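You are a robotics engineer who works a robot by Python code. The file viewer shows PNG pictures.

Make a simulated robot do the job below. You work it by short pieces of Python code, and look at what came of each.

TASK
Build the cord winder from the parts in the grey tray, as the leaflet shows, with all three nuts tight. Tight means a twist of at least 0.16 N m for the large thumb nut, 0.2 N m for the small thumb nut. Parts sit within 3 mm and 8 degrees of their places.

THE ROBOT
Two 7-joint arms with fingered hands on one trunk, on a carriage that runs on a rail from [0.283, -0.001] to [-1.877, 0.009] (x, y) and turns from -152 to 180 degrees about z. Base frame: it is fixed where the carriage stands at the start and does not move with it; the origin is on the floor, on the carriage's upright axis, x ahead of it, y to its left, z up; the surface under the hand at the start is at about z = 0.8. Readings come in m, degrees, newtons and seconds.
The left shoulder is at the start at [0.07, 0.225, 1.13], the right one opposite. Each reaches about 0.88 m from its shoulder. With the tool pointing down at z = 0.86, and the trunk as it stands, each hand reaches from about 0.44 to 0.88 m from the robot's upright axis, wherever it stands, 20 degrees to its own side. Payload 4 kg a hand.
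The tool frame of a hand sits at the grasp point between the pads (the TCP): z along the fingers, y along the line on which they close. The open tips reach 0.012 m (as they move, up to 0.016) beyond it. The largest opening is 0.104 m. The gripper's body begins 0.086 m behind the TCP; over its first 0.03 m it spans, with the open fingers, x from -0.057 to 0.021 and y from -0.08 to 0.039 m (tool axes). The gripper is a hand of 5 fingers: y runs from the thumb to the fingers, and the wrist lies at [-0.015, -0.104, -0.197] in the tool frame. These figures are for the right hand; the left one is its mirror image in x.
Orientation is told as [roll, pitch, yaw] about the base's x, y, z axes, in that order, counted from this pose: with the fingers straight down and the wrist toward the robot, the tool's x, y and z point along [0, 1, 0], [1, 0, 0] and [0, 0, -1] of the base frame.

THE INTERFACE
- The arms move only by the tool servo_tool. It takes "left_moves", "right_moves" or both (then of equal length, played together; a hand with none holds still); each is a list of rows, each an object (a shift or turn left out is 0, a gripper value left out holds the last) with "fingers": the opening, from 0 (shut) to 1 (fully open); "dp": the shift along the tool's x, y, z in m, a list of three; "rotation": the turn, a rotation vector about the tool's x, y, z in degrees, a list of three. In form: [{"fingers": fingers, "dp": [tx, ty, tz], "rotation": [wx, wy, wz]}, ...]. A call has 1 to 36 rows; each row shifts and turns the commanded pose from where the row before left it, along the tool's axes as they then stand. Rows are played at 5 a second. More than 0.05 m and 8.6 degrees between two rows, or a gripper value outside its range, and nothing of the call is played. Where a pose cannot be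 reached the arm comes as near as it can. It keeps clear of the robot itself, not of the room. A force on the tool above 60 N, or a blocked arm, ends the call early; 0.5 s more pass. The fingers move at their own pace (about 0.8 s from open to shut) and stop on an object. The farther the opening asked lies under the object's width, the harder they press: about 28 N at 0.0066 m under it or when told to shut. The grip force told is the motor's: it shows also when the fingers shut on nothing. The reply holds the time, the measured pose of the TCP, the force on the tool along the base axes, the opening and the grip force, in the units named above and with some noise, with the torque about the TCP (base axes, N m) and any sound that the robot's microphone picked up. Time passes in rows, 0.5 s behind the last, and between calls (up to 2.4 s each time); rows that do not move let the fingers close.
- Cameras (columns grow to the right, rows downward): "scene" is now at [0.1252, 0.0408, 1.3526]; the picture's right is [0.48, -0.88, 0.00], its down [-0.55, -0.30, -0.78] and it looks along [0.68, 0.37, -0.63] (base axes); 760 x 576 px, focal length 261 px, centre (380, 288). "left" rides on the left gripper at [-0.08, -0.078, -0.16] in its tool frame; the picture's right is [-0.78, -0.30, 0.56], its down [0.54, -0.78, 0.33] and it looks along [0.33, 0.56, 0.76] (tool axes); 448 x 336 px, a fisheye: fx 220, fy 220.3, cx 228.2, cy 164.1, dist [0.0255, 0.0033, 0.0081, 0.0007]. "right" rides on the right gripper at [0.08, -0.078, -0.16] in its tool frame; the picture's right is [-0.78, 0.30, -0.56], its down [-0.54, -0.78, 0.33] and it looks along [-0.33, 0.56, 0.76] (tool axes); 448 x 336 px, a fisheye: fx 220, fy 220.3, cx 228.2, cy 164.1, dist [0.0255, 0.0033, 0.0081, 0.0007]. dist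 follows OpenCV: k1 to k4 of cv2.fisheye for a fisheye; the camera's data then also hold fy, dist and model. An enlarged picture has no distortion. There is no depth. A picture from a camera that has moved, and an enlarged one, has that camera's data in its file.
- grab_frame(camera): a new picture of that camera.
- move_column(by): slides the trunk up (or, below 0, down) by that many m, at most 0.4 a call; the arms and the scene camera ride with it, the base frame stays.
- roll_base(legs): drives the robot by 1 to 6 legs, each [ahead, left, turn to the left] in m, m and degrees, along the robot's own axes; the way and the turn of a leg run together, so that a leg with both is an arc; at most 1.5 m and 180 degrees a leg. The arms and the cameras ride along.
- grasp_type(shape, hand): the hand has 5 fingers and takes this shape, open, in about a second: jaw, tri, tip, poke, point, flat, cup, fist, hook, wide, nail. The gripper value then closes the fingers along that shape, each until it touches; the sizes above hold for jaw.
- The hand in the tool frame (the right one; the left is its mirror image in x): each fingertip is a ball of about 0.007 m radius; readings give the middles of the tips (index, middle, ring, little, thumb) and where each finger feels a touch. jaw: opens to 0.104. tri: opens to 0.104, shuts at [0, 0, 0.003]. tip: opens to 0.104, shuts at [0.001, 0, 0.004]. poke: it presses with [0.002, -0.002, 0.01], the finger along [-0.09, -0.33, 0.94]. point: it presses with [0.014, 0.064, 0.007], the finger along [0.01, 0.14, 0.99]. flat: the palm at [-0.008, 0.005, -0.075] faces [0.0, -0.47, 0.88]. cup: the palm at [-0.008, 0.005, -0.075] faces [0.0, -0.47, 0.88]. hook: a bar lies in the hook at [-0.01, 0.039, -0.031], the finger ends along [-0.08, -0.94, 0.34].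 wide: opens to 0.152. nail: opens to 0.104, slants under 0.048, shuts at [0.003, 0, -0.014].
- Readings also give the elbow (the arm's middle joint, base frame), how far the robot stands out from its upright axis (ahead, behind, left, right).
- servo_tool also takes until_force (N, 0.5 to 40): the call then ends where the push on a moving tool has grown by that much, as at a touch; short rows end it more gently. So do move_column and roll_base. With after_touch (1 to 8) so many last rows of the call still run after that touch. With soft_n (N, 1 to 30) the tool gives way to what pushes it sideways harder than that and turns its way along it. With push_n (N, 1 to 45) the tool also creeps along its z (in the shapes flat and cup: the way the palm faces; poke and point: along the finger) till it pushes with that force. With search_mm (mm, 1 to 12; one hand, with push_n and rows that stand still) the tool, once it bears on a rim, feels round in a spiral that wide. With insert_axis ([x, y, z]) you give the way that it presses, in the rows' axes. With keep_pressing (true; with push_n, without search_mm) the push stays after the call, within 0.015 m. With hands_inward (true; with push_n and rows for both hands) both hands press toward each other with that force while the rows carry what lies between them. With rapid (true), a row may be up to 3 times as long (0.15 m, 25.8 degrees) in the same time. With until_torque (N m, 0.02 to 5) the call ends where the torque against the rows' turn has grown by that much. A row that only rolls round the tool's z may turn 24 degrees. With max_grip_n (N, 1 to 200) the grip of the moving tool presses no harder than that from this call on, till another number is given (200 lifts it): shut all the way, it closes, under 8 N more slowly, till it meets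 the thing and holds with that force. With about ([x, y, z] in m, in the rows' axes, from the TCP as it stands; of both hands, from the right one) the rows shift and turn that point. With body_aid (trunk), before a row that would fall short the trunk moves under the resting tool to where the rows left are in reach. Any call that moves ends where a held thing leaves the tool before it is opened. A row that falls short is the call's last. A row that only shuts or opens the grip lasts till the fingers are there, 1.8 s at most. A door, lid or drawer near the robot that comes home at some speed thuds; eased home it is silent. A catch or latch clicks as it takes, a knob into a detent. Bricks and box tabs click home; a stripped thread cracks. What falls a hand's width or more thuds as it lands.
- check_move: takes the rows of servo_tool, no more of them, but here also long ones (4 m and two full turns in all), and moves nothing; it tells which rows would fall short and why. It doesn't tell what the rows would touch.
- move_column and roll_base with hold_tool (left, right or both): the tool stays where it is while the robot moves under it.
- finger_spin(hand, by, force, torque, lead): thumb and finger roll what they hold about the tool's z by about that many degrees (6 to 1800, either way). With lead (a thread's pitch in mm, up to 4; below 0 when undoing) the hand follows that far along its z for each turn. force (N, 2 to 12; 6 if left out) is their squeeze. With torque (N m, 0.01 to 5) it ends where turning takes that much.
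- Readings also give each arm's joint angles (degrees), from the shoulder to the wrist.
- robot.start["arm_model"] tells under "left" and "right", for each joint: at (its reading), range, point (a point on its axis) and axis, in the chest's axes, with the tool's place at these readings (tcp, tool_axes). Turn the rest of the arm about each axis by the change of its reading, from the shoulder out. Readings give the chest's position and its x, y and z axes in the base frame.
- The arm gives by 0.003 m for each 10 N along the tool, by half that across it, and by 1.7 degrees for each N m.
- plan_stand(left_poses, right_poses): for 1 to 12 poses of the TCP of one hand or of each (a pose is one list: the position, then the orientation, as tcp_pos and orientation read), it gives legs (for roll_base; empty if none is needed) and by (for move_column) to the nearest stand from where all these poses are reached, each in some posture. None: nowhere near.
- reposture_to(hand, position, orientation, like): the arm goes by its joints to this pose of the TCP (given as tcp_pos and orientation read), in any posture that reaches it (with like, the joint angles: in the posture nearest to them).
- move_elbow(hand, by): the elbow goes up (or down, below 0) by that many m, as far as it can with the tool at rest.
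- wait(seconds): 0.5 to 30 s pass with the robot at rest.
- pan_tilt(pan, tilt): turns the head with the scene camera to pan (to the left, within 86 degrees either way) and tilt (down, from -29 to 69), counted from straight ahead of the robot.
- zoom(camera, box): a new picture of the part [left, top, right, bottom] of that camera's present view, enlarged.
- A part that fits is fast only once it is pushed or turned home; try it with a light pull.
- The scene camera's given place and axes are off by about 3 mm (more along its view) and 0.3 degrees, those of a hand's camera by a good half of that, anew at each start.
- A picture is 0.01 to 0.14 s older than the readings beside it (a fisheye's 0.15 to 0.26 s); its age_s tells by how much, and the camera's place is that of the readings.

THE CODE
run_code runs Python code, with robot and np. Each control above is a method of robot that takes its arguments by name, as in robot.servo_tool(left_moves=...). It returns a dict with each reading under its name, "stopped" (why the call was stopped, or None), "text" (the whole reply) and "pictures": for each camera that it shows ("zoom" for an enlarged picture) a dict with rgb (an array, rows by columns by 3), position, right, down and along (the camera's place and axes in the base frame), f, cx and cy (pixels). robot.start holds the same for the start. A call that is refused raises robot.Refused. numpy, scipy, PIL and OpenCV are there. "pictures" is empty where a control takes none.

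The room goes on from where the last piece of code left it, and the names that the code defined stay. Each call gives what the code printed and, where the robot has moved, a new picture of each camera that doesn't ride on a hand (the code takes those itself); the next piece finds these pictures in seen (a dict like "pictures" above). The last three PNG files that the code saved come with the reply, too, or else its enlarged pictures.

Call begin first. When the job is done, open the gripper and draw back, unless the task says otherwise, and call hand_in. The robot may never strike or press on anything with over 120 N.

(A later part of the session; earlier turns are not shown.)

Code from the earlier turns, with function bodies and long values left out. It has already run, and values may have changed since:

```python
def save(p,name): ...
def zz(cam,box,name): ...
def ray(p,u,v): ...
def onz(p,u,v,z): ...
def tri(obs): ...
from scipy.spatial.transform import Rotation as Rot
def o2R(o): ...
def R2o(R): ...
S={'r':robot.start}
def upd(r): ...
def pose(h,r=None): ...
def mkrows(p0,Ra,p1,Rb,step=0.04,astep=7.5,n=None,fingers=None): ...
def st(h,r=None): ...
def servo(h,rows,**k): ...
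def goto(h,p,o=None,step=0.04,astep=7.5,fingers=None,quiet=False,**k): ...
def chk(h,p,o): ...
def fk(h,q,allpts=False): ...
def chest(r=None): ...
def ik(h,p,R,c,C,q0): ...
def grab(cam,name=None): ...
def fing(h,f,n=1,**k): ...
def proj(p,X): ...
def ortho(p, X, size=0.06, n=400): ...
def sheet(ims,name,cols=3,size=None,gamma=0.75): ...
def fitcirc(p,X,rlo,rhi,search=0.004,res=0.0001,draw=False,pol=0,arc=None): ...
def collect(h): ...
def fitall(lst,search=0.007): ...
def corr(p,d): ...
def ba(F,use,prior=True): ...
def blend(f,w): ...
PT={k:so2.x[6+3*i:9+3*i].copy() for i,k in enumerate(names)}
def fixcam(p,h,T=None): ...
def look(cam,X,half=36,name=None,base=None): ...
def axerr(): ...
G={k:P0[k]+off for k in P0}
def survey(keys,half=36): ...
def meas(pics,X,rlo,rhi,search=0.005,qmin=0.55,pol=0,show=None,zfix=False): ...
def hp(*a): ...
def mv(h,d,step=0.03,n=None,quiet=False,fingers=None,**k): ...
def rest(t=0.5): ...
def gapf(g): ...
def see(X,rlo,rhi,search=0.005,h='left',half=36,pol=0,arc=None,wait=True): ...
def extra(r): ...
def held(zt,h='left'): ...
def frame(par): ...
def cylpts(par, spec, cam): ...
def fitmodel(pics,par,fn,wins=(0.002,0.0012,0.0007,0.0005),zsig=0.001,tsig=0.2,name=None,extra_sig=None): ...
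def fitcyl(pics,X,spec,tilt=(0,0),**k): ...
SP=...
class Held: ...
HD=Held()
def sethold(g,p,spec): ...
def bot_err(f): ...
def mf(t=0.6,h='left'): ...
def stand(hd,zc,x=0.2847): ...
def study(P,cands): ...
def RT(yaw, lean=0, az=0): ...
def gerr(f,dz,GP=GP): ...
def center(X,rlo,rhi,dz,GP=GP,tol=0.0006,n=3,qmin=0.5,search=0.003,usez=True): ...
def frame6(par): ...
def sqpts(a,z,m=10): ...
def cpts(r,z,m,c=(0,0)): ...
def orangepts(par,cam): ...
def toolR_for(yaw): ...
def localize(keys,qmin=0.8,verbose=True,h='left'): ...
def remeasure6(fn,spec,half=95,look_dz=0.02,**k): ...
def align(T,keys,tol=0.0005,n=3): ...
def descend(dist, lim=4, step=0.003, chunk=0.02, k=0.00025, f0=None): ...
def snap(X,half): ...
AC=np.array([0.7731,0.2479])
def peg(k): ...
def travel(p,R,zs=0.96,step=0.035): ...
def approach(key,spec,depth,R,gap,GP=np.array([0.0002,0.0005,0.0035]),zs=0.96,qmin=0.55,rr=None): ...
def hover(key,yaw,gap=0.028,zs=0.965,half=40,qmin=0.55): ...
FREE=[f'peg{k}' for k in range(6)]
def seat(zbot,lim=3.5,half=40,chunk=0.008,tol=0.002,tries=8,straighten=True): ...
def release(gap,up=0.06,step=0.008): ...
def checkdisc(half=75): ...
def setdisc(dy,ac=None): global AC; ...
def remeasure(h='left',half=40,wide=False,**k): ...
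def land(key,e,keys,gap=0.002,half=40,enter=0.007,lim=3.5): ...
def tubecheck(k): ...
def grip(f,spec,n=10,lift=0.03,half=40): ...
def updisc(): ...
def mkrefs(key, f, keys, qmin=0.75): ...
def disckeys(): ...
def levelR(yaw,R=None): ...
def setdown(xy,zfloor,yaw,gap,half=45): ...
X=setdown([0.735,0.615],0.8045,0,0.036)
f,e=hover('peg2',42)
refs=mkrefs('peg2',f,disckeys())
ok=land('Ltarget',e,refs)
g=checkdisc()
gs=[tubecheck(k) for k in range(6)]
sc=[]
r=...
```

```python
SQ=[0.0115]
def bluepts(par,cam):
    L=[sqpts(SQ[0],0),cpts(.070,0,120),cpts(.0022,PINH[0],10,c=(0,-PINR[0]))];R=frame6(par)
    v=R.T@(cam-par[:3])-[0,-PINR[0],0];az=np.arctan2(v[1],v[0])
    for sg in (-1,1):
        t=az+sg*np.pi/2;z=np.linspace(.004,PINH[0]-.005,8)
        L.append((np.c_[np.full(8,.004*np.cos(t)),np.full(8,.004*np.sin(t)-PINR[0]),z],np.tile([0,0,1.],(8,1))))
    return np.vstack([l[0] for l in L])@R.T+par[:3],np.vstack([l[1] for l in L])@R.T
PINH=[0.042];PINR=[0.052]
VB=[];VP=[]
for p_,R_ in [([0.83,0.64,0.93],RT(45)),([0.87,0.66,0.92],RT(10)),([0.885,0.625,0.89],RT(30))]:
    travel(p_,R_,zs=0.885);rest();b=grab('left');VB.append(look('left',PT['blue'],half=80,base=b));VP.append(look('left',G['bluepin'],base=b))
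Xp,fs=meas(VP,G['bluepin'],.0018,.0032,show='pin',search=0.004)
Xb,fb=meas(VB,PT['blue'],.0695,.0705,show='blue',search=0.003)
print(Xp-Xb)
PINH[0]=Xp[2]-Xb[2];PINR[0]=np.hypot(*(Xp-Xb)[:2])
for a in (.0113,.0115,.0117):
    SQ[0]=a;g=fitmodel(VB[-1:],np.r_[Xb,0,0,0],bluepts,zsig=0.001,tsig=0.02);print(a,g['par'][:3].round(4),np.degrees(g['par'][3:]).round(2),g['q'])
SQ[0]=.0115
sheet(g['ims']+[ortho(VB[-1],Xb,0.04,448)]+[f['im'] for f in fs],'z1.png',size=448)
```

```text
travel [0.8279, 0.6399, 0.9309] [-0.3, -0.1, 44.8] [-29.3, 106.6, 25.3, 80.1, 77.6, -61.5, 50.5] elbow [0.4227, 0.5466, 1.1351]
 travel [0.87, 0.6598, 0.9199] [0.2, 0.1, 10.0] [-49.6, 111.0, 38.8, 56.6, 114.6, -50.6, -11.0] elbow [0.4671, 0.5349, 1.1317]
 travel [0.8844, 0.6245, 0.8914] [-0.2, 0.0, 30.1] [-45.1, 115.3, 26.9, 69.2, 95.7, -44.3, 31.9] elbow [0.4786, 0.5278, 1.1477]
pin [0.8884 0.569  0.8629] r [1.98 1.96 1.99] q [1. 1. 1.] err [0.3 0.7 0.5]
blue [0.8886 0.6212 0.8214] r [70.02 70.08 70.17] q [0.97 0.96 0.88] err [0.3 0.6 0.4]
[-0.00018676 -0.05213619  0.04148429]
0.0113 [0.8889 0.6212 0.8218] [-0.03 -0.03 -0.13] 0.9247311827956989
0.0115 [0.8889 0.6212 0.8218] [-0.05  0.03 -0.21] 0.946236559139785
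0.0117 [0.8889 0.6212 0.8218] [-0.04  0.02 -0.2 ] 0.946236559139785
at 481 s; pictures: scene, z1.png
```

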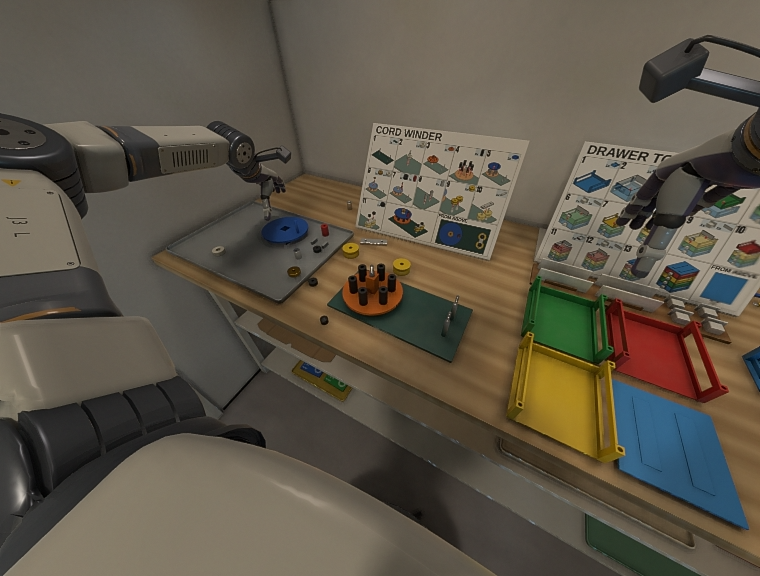

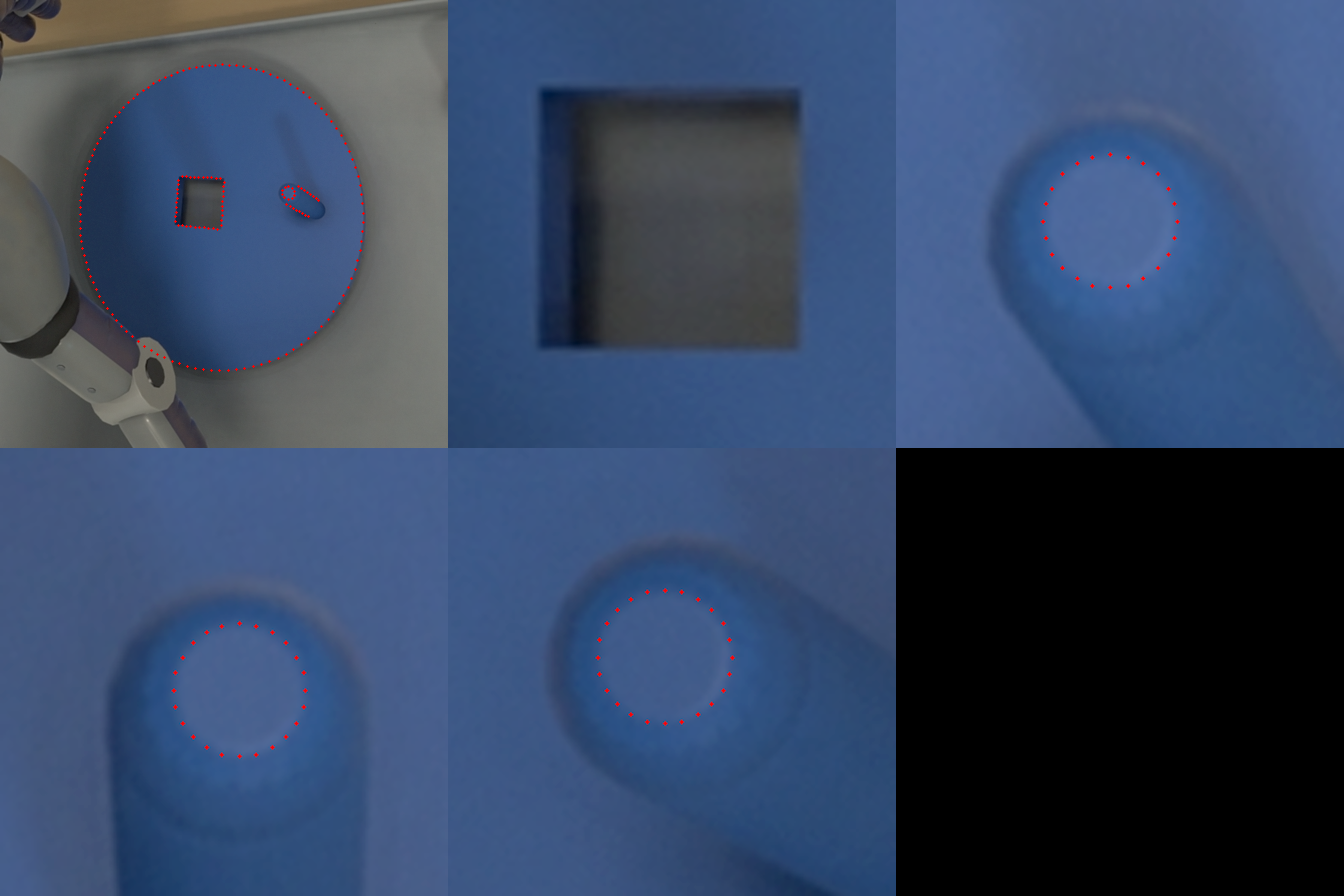

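```python
SQ[0]=.0116;PT['blue']=np.array([0.8888,0.6212,0.8215]);GPb=np.array([0.004,0,-0.0145])
def seeblue(X,yaw=0,half=112,**k):
    rest();p=look('left',X,half=half);g=fitmodel([p],np.r_[X,0,0,np.radians(yaw)],bluepts,zsig=0.001,tsig=0.02,wins=(.004,.002,.001,.0007),**k)
    tp,tR=p['tool'];g['e']=g['C']-(tp+tR@GPb);g['p']=p;print(g['C'].round(4),np.degrees(g['par'][3:]).round(1),round(g['q'],2),'err',(g['e']*1000).round(1));return g
g=seeblue(PT['blue']);e=g['e']
mv('left',[e[0],e[1],e[2]+0.016],step=0.012)
g=seeblue(PT['blue']);e=g['e'];assert g['q']>0.5 and np.hypot(*e[:2])<0.004
r=mv('left',e,step=0.002,until_force=3)
g=seeblue(PT['blue']);e=g['e'];print(S['r']['left_fingertips'],S['r'].get('left_touch'))
sheet(g['ims']+[look('scene',PT['blue'],40)],'z1.png',size=576)
```

```text
[0.8891 0.6212 0.8218] [ 0.1  0.1 -0.3] 0.86 err [  5.9  -8.6 -84. ]
left t=482.9 p=[0.8903, 0.6159, 0.8209] o=[-0.2, 0.0, 30.1] F=[-0.2, 0.6, -0.2] T=[0.0, 0.01, -0.04] gap=0.1513 ff=0.1 stop=None
[0.889  0.6216 0.8215] [ 0.2  0.  -0.4] 0.66 err [  0.3   1.6 -14.9]
left t=485.5 p=[0.8909, 0.6182, 0.8074] o=[-0.2, 0.1, 30.1] F=[0.7, 0.6, 1.1] T=[-0.03, 0.03, -0.03] gap=0.1513 ff=0.0 stop=None
[0.8884 0.6211 0.822 ] [ 0.1 -0.  -0.2] 0.67 err [-0.4 -0.3  0.6]
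[[-0.0064, 0.0829, -0.0135], [0.011, 0.083, -0.0125], [0.0279, 0.0827, -0.0169], [0.0445, 0.0767, -0.0377], [0.0001, -0.0843, -0.0149]] [None, None, None, None, [0.0002, -0.0707, -0.0145]]
at 486 s; pictures: scene, z1.png
```

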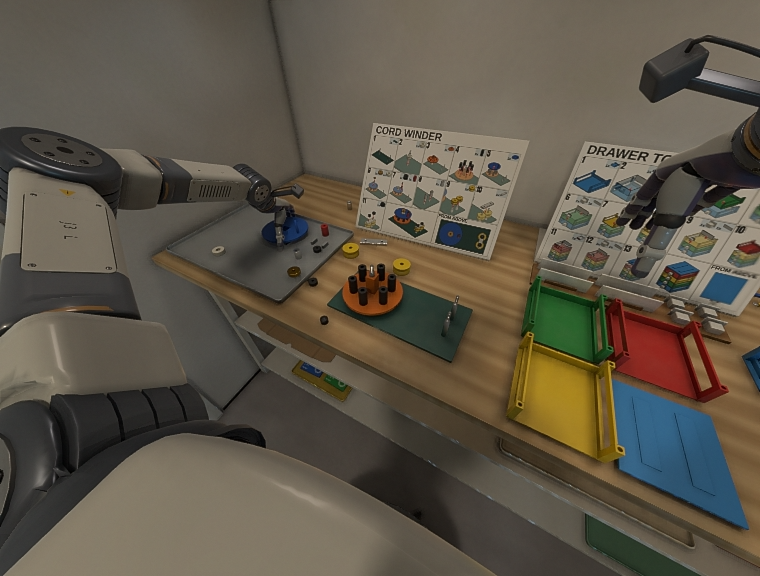

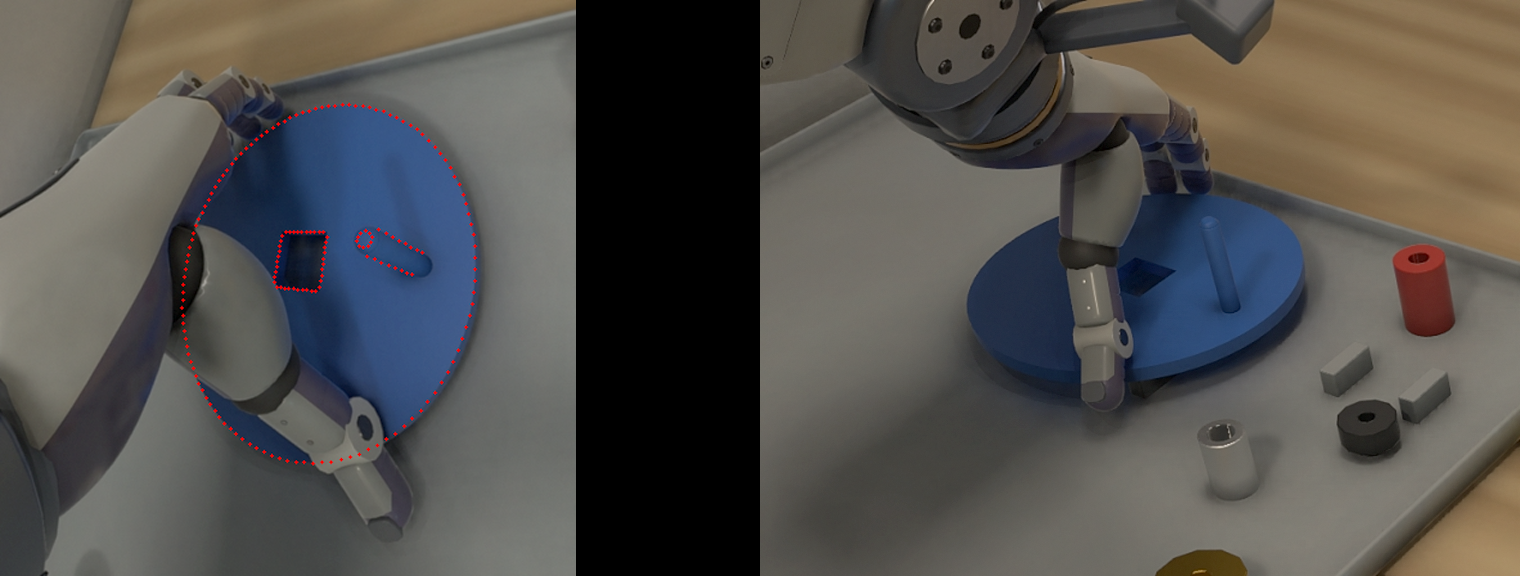

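```python
tp,tR=pose('left');mv('left',tR@np.array([0,-0.0015,0]))
r=fing('left',0.6,max_grip_n=10);r=rest(1.0);print(st('left'),r['left_fingertips'],r.get('left_touch'),r['left_mean force'])
g=seeblue(PT['blue'])
sheet(g['ims']+[look('scene',PT['blue'],40)],'z1.png',size=576)
```

```text
left t=486.7 p=[0.89, 0.6178, 0.8055] o=[-0.2, 0.1, 29.9] F=[-0.3, 0.7, 0.8] T=[-0.02, 0.05, 0.0] gap=0.1512 ff=0.1 stop=None
left t=488.9 p=[0.8891, 0.6159, 0.8092] o=[-0.3, 0.2, 29.9] F=[-0.5, 0.4, 4.9] T=[-0.12, 0.17, -0.07] gap=0.1395 ff=4.8 stop=None [[-0.0062, 0.074, -0.0066], [0.0113, 0.0739, -0.0047], [0.0277, 0.0697, -0.0053], [0.0421, 0.0619, -0.0225], [0.0009, -0.0813, -0.0124]] [[-0.0049, 0.0674, -0.013], [0.0101, 0.0679, -0.0075], [0.0261, 0.0649, -0.0098], None, [0.0001, -0.0705, -0.0124]] [-0.17, 0.02, 4.16]
[0.8881 0.6199 0.8224] [ 0.1 -0.2 -0.1] 0.58 err [ 0.1  0.2 -2.4]
at 489 s; pictures: scene, z1.png
```

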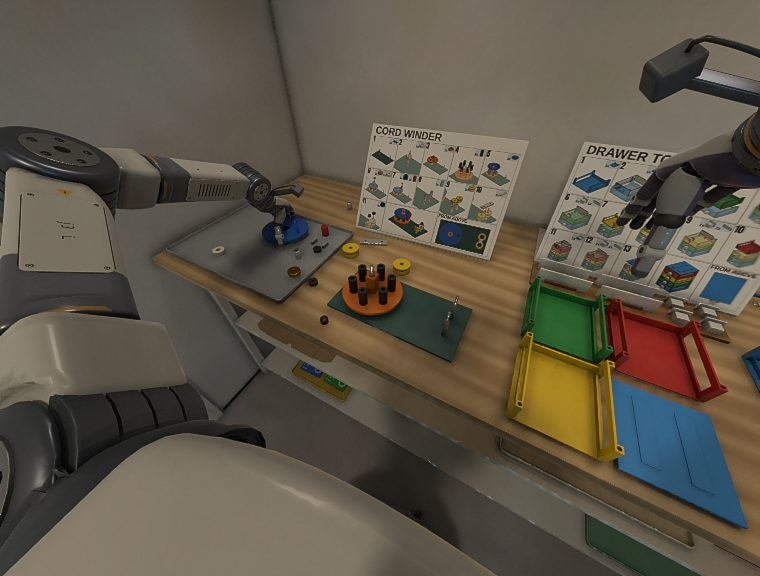

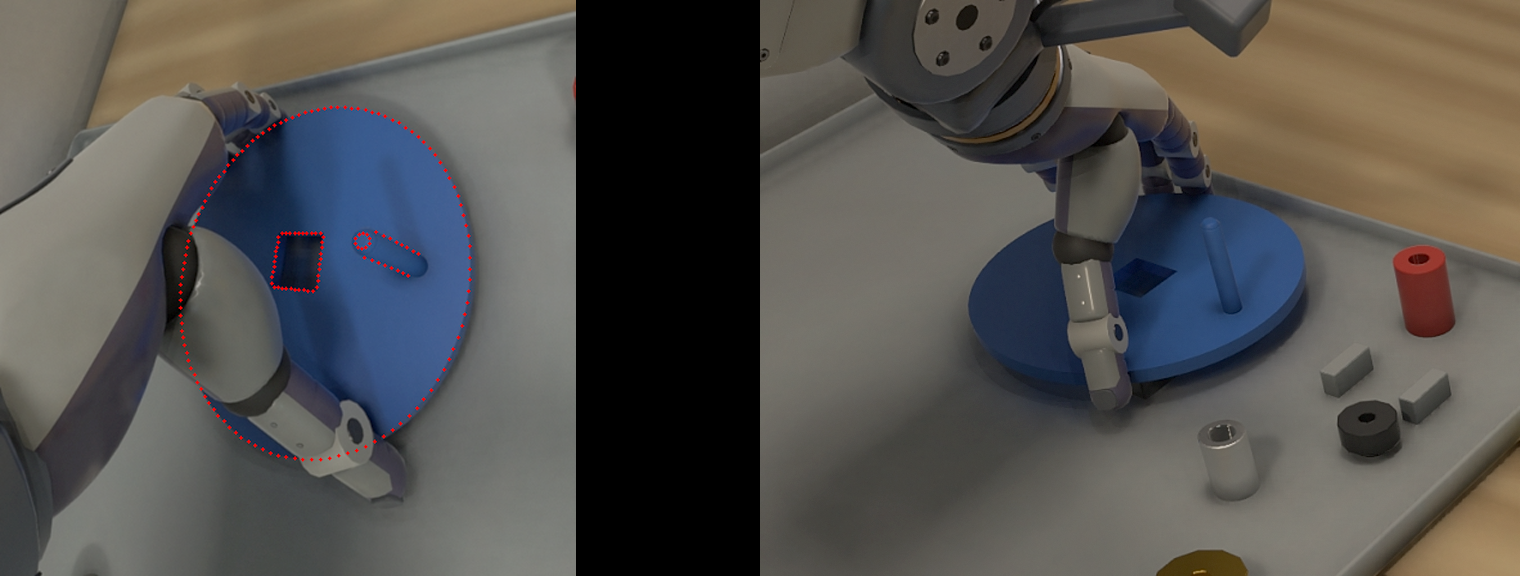

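```python
for i in range(3):
    r=mv('left',[0,0,0.002],step=0.001,quiet=True);F=mf();r=S['r'];print(r['left_tcp_pos'],F,r['left_finger_gap'],r['left_finger_force'],r.get('left_touch'),r['stopped'])
p=look('left',PT['blue'],half=112);g=fitmodel([p],np.r_[PT['blue']+[0,0,.002],0,0,0],bluepts,zsig=0.004,tsig=0.1,wins=(.004,.002,.001,.0007));print(g['C'].round(4),np.degrees(g['par'][3:]).round(1),g['q'],r['left_fingertips'])
sheet(g['ims']+[look('scene',PT['blue'],40)],'z1.png',size=576)
```

```text
[0.8887, 0.6165, 0.8111] [0.36 0.5  4.18] 0.1345 10.1 [[-0.0047, 0.0687, -0.0133], [0.0101, 0.0699, -0.0067], [0.0255, 0.0653, -0.0097], None, [0.0004, -0.07, -0.0099]] None
[0.889, 0.6177, 0.814] [0.47 0.38 2.8 ] 0.1345 9.7 [[-0.0047, 0.0685, -0.0126], [0.0099, 0.0685, -0.006], [0.0263, 0.0654, -0.0092], None, [-0.0002, -0.0702, -0.0084]] None
[0.8896, 0.6157, 0.8141] [-0.65  0.44  2.22] 0.1319 9.6 [[-0.0047, 0.0699, -0.0125], [0.0115, 0.0698, -0.0069], [0.0271, 0.066, -0.0089], None, [-0.0025, -0.0689, -0.0066]] None
[0.8876 0.6187 0.824 ] [ 0.2 -2.1  0.8] 0.543010752688172 [[-0.0062, 0.0758, -0.0085], [0.0119, 0.0746, -0.005], [0.0281, 0.071, -0.0058], [0.0428, 0.0639, -0.0239], [-0.0024, -0.0743, -0.007]]
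at 494 s; pictures: scene, z1.png
```

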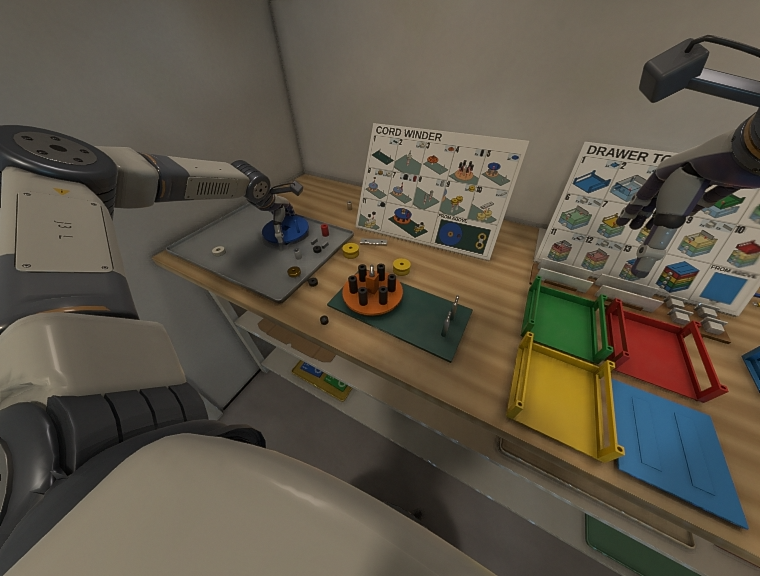

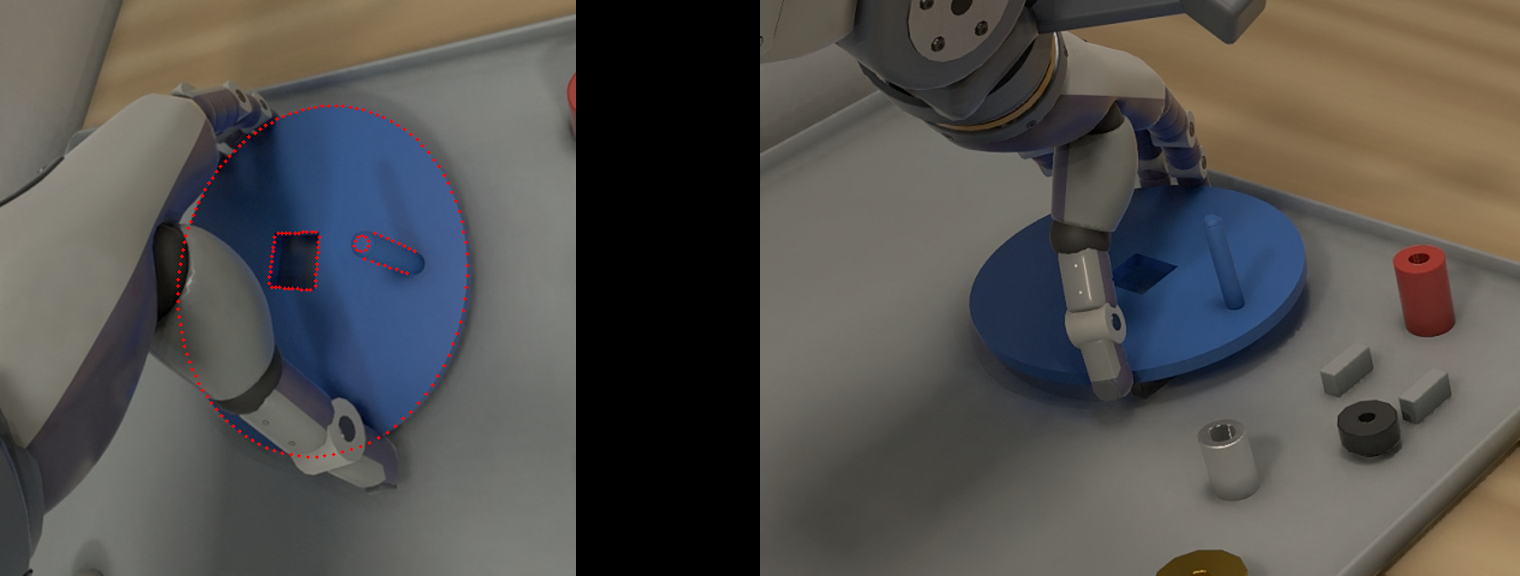

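```python
for i in range(4):
    r=mv('left',[0,0,0.002],step=0.001,quiet=True);F=mf();r=S['r'];print(r['left_tcp_pos'],F,r['left_finger_gap'],r['left_finger_force'],r.get('left_touch'),r['left_fingertips'][4],r['stopped'])
    if not r.get('left_touch'): break
p=look('left',PT['blue'],half=112);g=fitmodel([p],np.r_[g['par'][:3]+[0,0,.005],g['par'][3:]],bluepts,zsig=0.004,tsig=0.1,wins=(.006,.004,.002,.001,.0007));print(g['C'].round(4),np.degrees(g['par'][3:]).round(1),g['q'],r['left_fingertips'])
sheet(g['ims']+[look('scene',PT['blue'],40)],'z1.png',size=576)
```

```text
[0.891, 0.6158, 0.8219] [1.04 1.32 8.83] 0.1234 9.8 [[-0.0059, 0.061, -0.0099], [0.0097, 0.0622, -0.0037], None, None, [-0.0006, -0.0691, 0.0016]] [0.001, -0.0693, -0.0043] None
[0.8914, 0.6156, 0.827] [ 1.93  2.09 13.4 ] 0.1092 10.1 [[-0.0069, 0.0543, -0.0053], [0.0134, 0.0608, 0.0064], [0.0261, 0.052, 0.0012], None, [-0.0011, -0.0667, 0.0062]] [0.0012, -0.0615, -0.0004] None
[0.8923, 0.6153, 0.827] [ 3.99  2.22 11.69] 0.1095 10.3 [[-0.0064, 0.0516, -0.0038], [0.0143, 0.0615, 0.011], [0.0249, 0.0498, 0.0015], None, [-0.0003, -0.0651, 0.0071]] [0.0016, -0.0599, 0.0003] None
[0.892, 0.6153, 0.8271] [ 4.57  1.66 10.27] 0.1095 9.8 [[-0.0058, 0.0511, -0.0043], [0.0151, 0.0617, 0.0109], [0.0242, 0.0504, 0.0014], None, [-0.0016, -0.065, 0.0067]] [0.0016, -0.0599, 0.0003] None
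[0.8918 0.6201 0.8324] [-0.8 -1.3 -3.8] 0.23655913978494625 [[-0.0061, 0.0582, 0.0035], [0.011, 0.06, 0.003], [0.0272, 0.0558, -0.0001], [0.0432, 0.0531, -0.017], [0.0016, -0.0599, 0.0003]]
at 500 s; pictures: scene, z1.png
```

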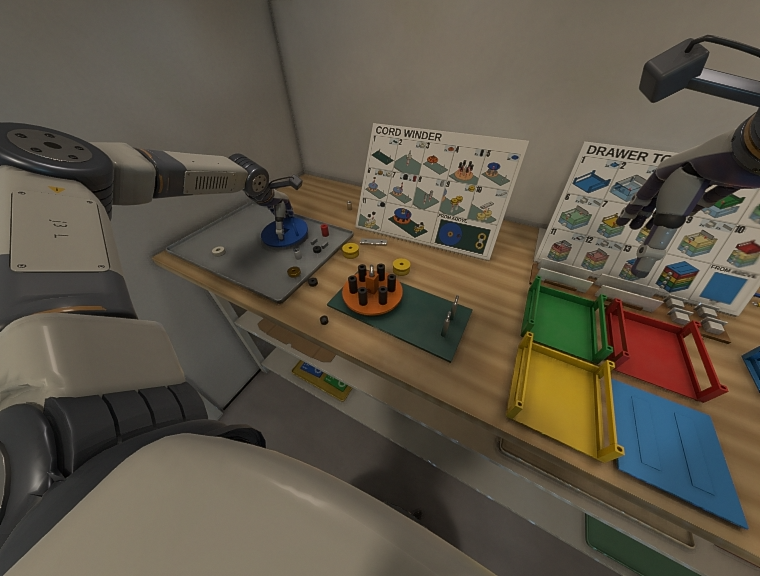

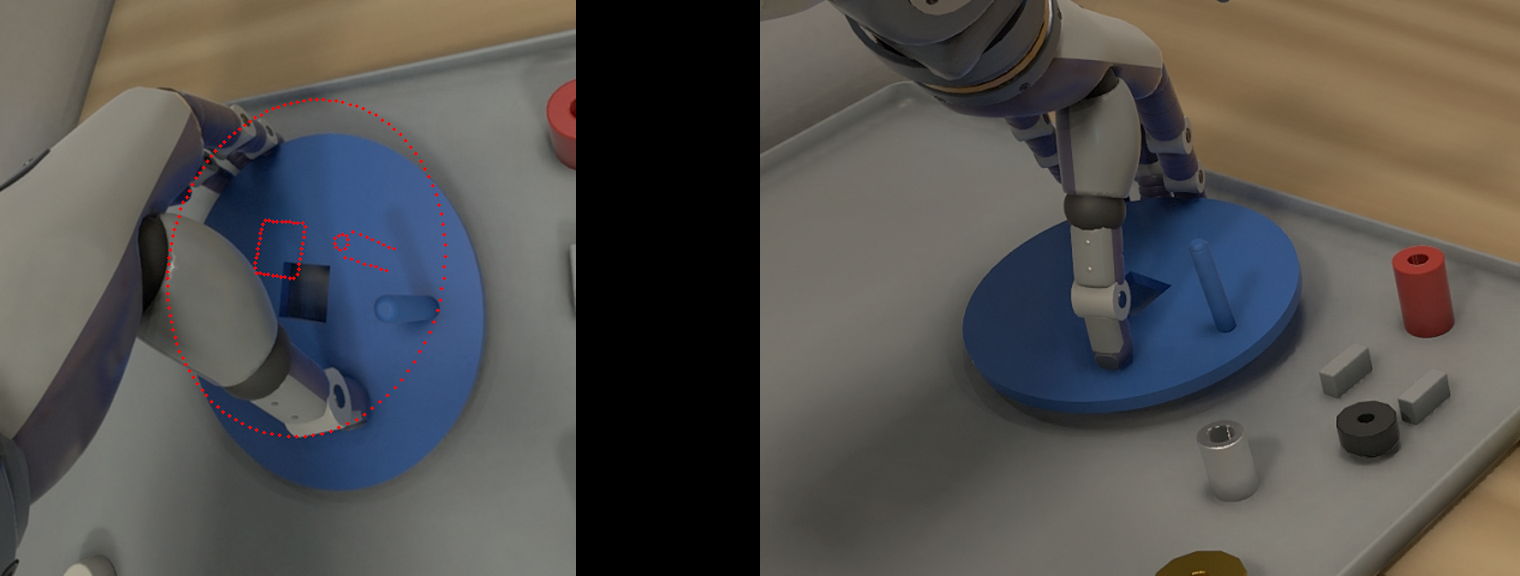

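```python
r=fing('left',0.76);print(st('left'),r.get('left_touch'))
r=mv('left',[0,0,0.012],step=0.001);print(mf(),r.get('left_touch'))
fing('left',1.0)
r=mv('left',[0,0,0.06],step=0.01)
rest();p=look('left',PT['blue'],half=95);f=fitcirc(p,PT['blue'],.0695,.0705,search=0.02,res=0.0003,draw=True);print(f['C'],f['q'])
g=fitmodel([p],np.r_[f['C'],0,0,0],bluepts,zsig=0.004,tsig=0.1,wins=(.006,.004,.002,.001,.0007));print(g['C'].round(4),np.degrees(g['par'][3:]).round(1),g['q'])
sheet(g['ims']+[look('scene',PT['blue'],40)],'z1.png',size=576)
```

```text
left t=503.1 p=[0.8931, 0.6135, 0.8301] o=[-0.6, 1.2, 29.5] F=[0.1, -0.8, -0.2] T=[0.04, 0.0, 0.02] gap=0.1166 ff=0.1 stop=None None
left t=506.0 p=[0.889, 0.6175, 0.833] o=[-0.2, 0.1, 30.0] F=[0.2, 0.7, 0.3] T=[0.01, 0.0, 0.02] gap=0.1155 ff=0.1 stop=None
[ 0.09 -0.2  -0.18] None
left t=509.2 p=[0.8905, 0.6167, 0.894] o=[-0.2, 0.1, 30.0] F=[0.4, 0.1, 0.3] T=[0.01, 0.0, 0.01] gap=0.1518 ff=0.1 stop=None
[0.868946   0.60130286 0.8215    ] 0.3888888888888889
[0.8656 0.5981 0.8265] [-4.6 -3.3  7.1] 0.22580645161290322
at 510 s; pictures: scene, z1.png
```

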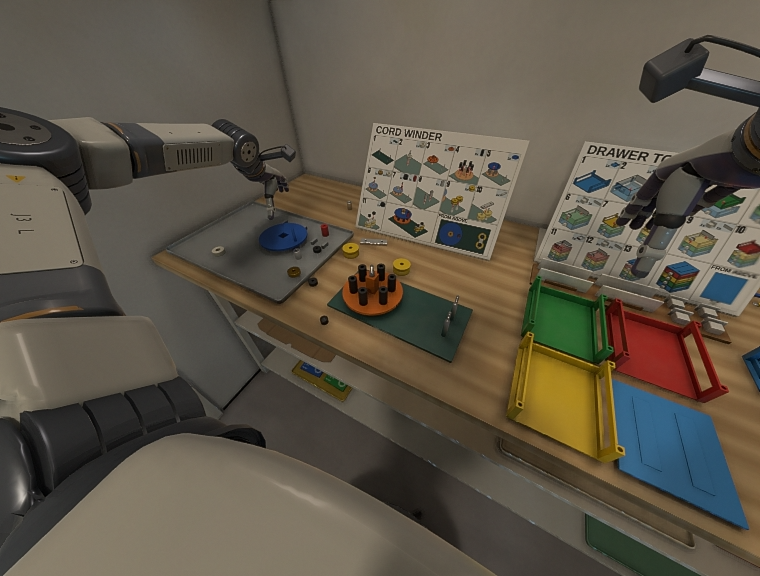

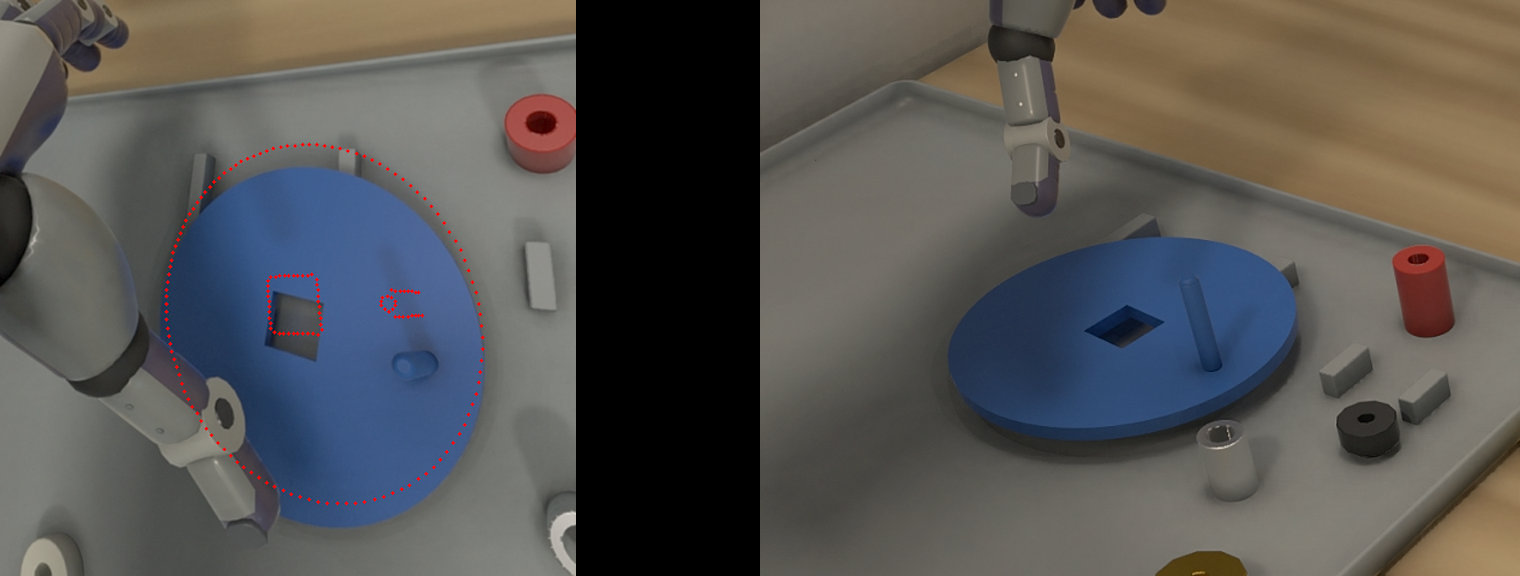

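```python
X0=onz(p,296*448/576,326*448/576,0.8215);print(X0)
best=None
for yw in (-20,-15,-10,-5):
    g=fitmodel([p],np.r_[X0,0,0,np.radians(yw)],bluepts,zsig=0.002,tsig=0.05,wins=(.004,.002,.001,.0007))
    if best is None or g['q']>best['q']: best=g
g=best;print(g['C'].round(4),np.degrees(g['par'][3:]).round(1),g['q']);BP=g['par'].copy()
sheet(g['ims'],'z1.png',size=576)
upd(robot.grasp_type(shape='tri',hand='left'));fing('left',gapf(0.038))
def bluegrasp(par,lean=20,u=0.059,v=0.0022):
    yaw=np.degrees(par[5])-90;a=np.radians(yaw)
    return par[:3]+np.array([np.cos(a)*u,np.sin(a)*u,v]),RT(yaw,lean,yaw+180)
tg,Rg=bluegrasp(BP);print(tg,R2o(Rg),Rg.round(2))
for hd in (0,-15):
  for P_ in (tg,tg+[0,0,0.1],np.array([0.772,0.189,0.877]),np.array([0.772,0.189,0.93])):
    c,C=stand(hd,1.049);R_=Rg if P_[1]>0.4 else RT(-90,20,90)
    q,e=ik('left',P_,R_,c,C,np.array([-40,110,45,90,130,-50,-70.]));_,_,pts=fk('left',q,True);print(hd,P_.round(2),round(e,1),q.round(0),(C@pts[3]+c).round(2),(C@pts[5]+c).round(2))
```

```text
[0.85668031 0.59809007 0.8215    ]
[0.8573 0.5992 0.822 ] [ 0.1  0.1 -6. ] 0.7849462365591398
[0.851071   0.54054858 0.82423607] [  0.         20.        -96.0437061] [[ 0.99 -0.1   0.04]
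 [-0.11 -0.93  0.34]
 [ 0.   -0.34 -0.94]]
0 [0.85 0.54 0.82] 0.0 [ -66.  134.   26.   46.  152.  -79. -117.] [0.58 0.46 1.13] [0.87 0.57 1.05]
0 [0.85 0.54 0.92] 0.0 [ -62.  131.   45.   42.  135.  -94. -110.] [0.56 0.47 1.14] [0.87 0.57 1.15]
0 [0.77 0.19 0.88] 0.0 [-49. 142.  43. 104. 132. -55. -50.] [0.57 0.42 1.22] [0.79 0.22 1.1 ]
0 [0.77 0.19 0.93] 0.0 [-45. 141.  45. 102. 136. -62. -51.] [0.55 0.42 1.23] [0.79 0.22 1.15]
-15 [0.85 0.54 0.82] 0.0 [ -47.  101.   33.   59.  121.  -86. -107.] [0.56 0.5  1.09] [0.87 0.57 1.05]
-15 [0.85 0.54 0.92] 0.0 [ -35.  104.   34.   56.  118.  -99. -104.] [0.56 0.49 1.12] [0.87 0.57 1.15]
-15 [0.77 0.19 0.88] 0.0 [-34. 117.  31. 116. 119. -62. -41.] [0.59 0.46 1.18] [0.79 0.22 1.1 ]
-15 [0.77 0.19 0.93] 0.0 [-29. 118.  34. 114. 124. -69. -41.] [0.58 0.46 1.19] [0.79 0.22 1.15]
at 512 s; pictures: scene, z1.png
```

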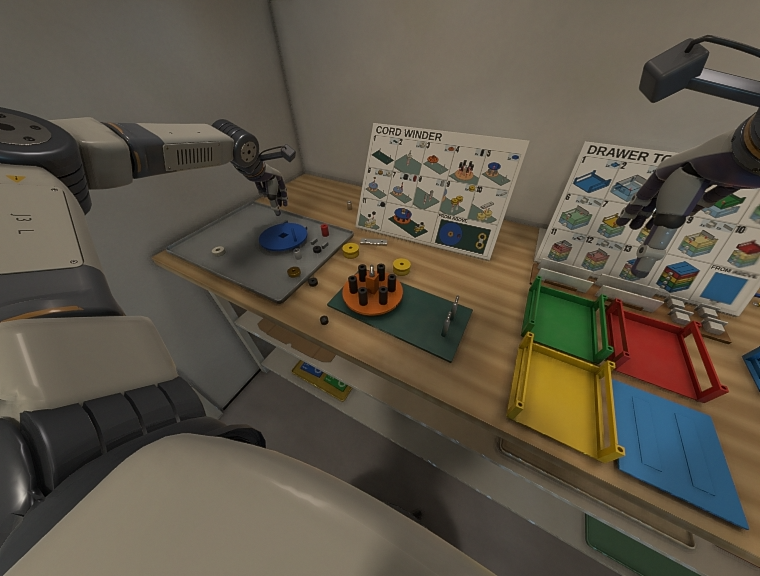

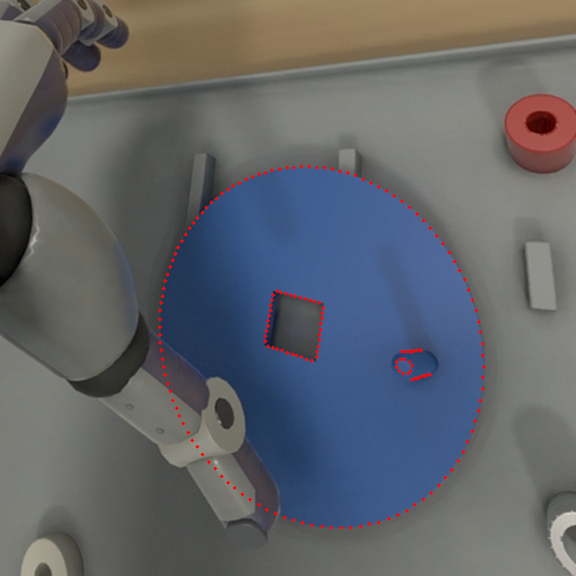

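```python
goto('left',[0.80,0.56,0.94],RT(0))
r=upd(robot.roll_base(legs=[[0,0,-15]],hold_tool='left'));print(r['robot x, y, heading'],st('left'))
upd(robot.pan_tilt(pan=45,tilt=45))
GPc=np.array([0.0002,0,0.0035])
print(chk('left',tg+[0,0,0.075]-Rg@GPc,R2o(Rg))['text'])
r=goto('left',tg+[0,0,0.075]-Rg@GPc,Rg,step=0.02);print(r['left_joint angles'],r['left_elbow'])
def seeb2(half=110,wins=(.003,.002,.001,.0007)):
    global BP,tg
    rest();p=look('left',BP[:3],half=half);g=fitmodel([p],BP,bluepts,zsig=0.0007,tsig=0.02,wins=wins);g['p']=p
    tp,tR=p['tool'];t,_=bluegrasp(g['par']);g['e']=t-(tp+tR@GPc);print(g['C'].round(4),np.degrees(g['par'][3:]).round(1),round(g['q'],2),'err',(g['e']*1000).round(1));return g
g=seeb2()
sheet(g['ims']+[look('scene',tg,40)],'z1.png',size=576)
```

```text
left t=514.0 p=[0.7988, 0.56, 0.9396] o=[0.2, 0.1, 0.2] F=[0.1, -0.9, -0.7] T=[-0.04, -0.03, -0.02] gap=0.0384 ff=0.1 stop=None
[0.2809, -0.0008, -15.7] left t=516.8 p=[0.8009, 0.5583, 0.9402] o=[-0.3, 0.1, 0.0] F=[-0.3, 0.8, 0.1] T=[-0.01, 0.02, -0.02] gap=0.0384 ff=0.0 stop=None
every row is in reach
left fingertips at the last pose, as now bent (base frame): [[0.84, 0.519, 0.89], [0.857, 0.517, 0.89], [0.874, 0.527, 0.957], [0.885, 0.524, 0.963], [0.854, 0.567, 0.909]]
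left t=521.2 p=[0.851, 0.5407, 0.9024] o=[0.2, 19.9, -96.1] F=[-0.5, -0.2, -0.2] T=[0.02, 0.0, 0.01] gap=0.0384 ff=0.0 stop=None
[-35.2, 101.8, 31.9, 58.6, 116.8, -95.9, -104.3] [0.554, 0.4984, 1.1111]
[0.8563 0.599  0.8218] [ 0.2 -0.4 -5.4] 0.74 err [ -0.6  -1.  -75.2]
at 522 s; pictures: scene, z1.png
```

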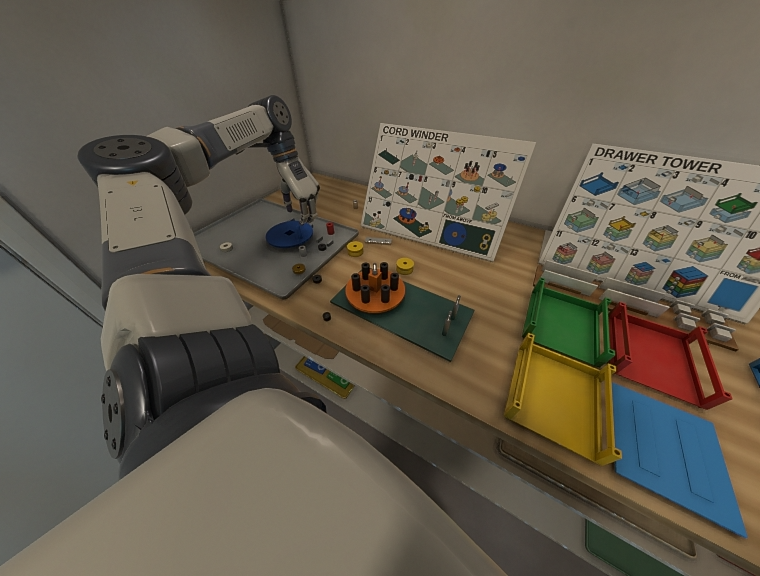

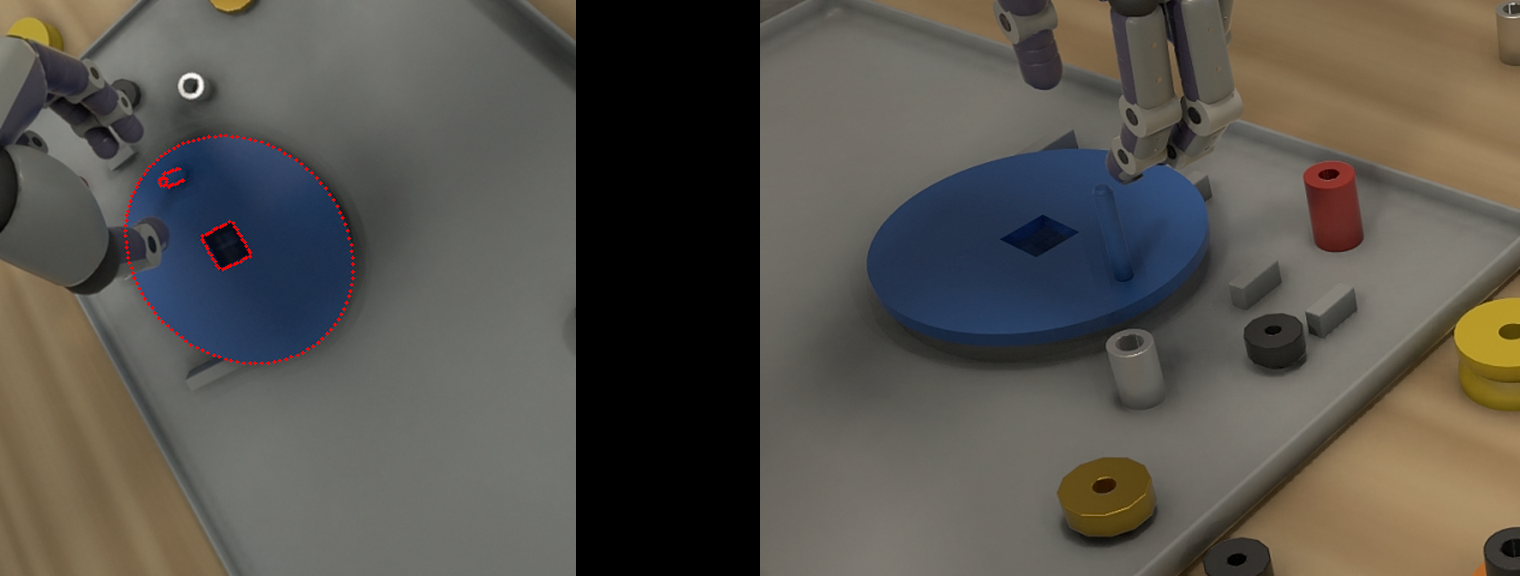

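```python
e=g['e'];r=mv('left',[e[0],e[1],e[2]+0.018],step=0.005,until_force=3);assert not r['stopped']
g=seeb2();e=g['e'];assert g['q']>0.5
r=mv('left',e,step=0.002,until_force=2.5)
g=seeb2();e=g['e']
if np.hypot(*e[:2])>0.0007 and not r['stopped']:
    mv('left',[e[0],e[1],0]);g=seeb2()
print(S['r'].get('left_touch'))
sheet(g['ims']+[look('scene',tg,25)],'z1.png',size=576)
```

```text
left t=524.6 p=[0.848, 0.5387, 0.8445] o=[0.1, 20.0, -96.1] F=[0.8, 0.4, 0.4] T=[0.01, 0.02, 0.01] gap=0.0384 ff=0.0 stop=None
[0.8562 0.5986 0.8215] [-0.1 -0.1 -5.7] 0.7 err [  1.2   0.1 -17.8]
left t=527.2 p=[0.8501, 0.5394, 0.8278] o=[0.2, 20.0, -96.0] F=[0.5, -0.2, -0.8] T=[-0.02, -0.01, -0.03] gap=0.0384 ff=0.1 stop=None
[0.8565 0.5986 0.8226] [-0.1 -0.2 -5.9] 0.67 err [-0.3  0.1 -0.7]
None
at 528 s; pictures: scene, z1.png
```

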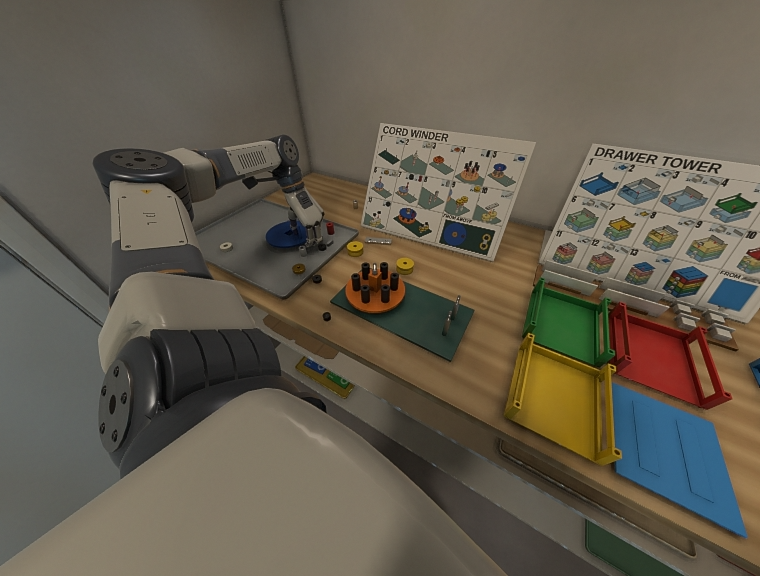

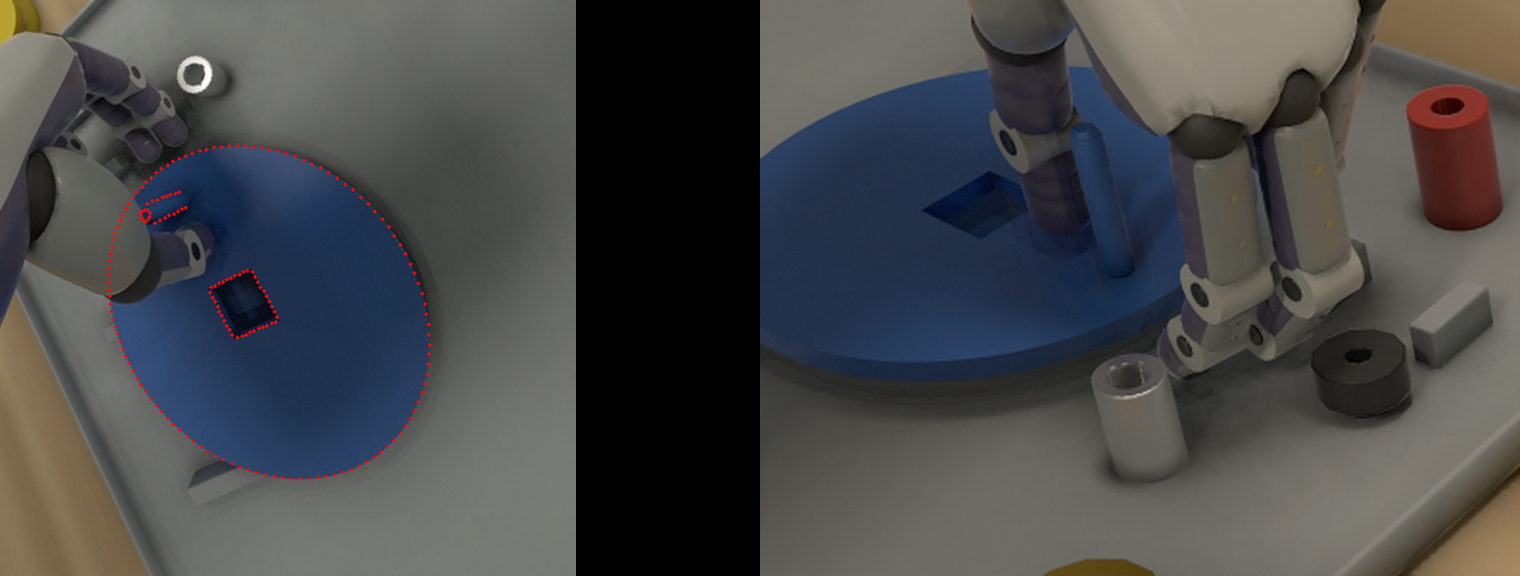

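```python
mv('left',[0,0,-0.0008],quiet=True)
r=fing('left',0,max_grip_n=10);r=rest(1.0);print(st('left'),r['left_fingertips'],r.get('left_touch'),r['left_mean force'])
def fitblue(par,half=110,wins=(.006,.004,.002,.001,.0007),tilts=((0,0),)):
    p=look('left',par[:3],half=half);best=None
    for t in tilts:
        q=np.array(par,float);q[3:5]+=np.radians(t)
        g=fitmodel([p],q,bluepts,zsig=0.004,tsig=0.2,wins=wins)
        if best is None or g['q']>best['q']: best=g
    g=best;g['p']=p;print('  blue',g['C'].round(4),np.degrees(g['par'][3:]).round(1),round(g['q'],2));return g
g=fitblue(g['par'])
for i in range(3):
    r=mv('left',[0,0,0.002],step=0.001,quiet=True);F=mf();r=S['r'];print(r['left_tcp_pos'],F,r['left_finger_gap'],r['left_finger_force'],r.get('left_touch'),r['stopped'])
    g=fitblue(g['par']+[0,0,0.001,0,0,0])
sheet(g['ims']+[look('scene',tg,35)],'z1.png',size=576)
```

```text
left t=530.7 p=[0.8502, 0.5397, 0.8267] o=[0.2, 20.0, -96.1] F=[0.5, -0.6, -0.3] T=[-0.07, 0.0, 0.04] gap=0.0207 ff=10.2 stop=None [[-0.0072, 0.0158, 0.0044], [0.0095, 0.0158, 0.0034], [0.0253, -0.0038, -0.0662], [0.0373, -0.0054, -0.0704], [-0.0002, -0.0183, 0.0026]] [[-0.008, 0.0103, 0.0054], [0.0097, 0.0105, 0.0053], None, None, [0.0003, -0.0129, 0.0009]] [0.2, -0.06, -0.19]
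  blue [0.8577 0.5992 0.8243] [ 2.9 -1.  -6. ] 0.62
[0.85, 0.5387, 0.8276] [-0.17  0.16  0.07] 0.0207 10.0 [[-0.008, 0.0118, 0.0048], [0.0095, 0.0115, 0.0052], None, None, [0.0006, -0.0128, 0.0018]] None
  blue [0.857  0.5987 0.8259] [ 2.9 -1.  -6.1] 0.64
[0.8503, 0.5403, 0.8285] [ 0.15 -0.04 -1.  ] 0.0207 10.0 [[-0.0081, 0.0106, 0.0042], [0.0091, 0.0105, 0.0047], None, None, [-0.0001, -0.0131, 0.001]] None
  blue [0.8573 0.5996 0.8267] [ 2.9 -1.  -6.1] 0.63
[0.8515, 0.54, 0.8307] [ 0.11  0.04 -0.82] 0.0207 10.1 [[-0.0075, 0.0109, 0.0053], [0.0095, 0.0118, 0.0053], None, None, [0.0005, -0.0127, 0.001]] None
  blue [0.8586 0.5989 0.8291] [ 2.9 -1.  -5.7] 0.64
at 535 s; pictures: scene, z1.png
```

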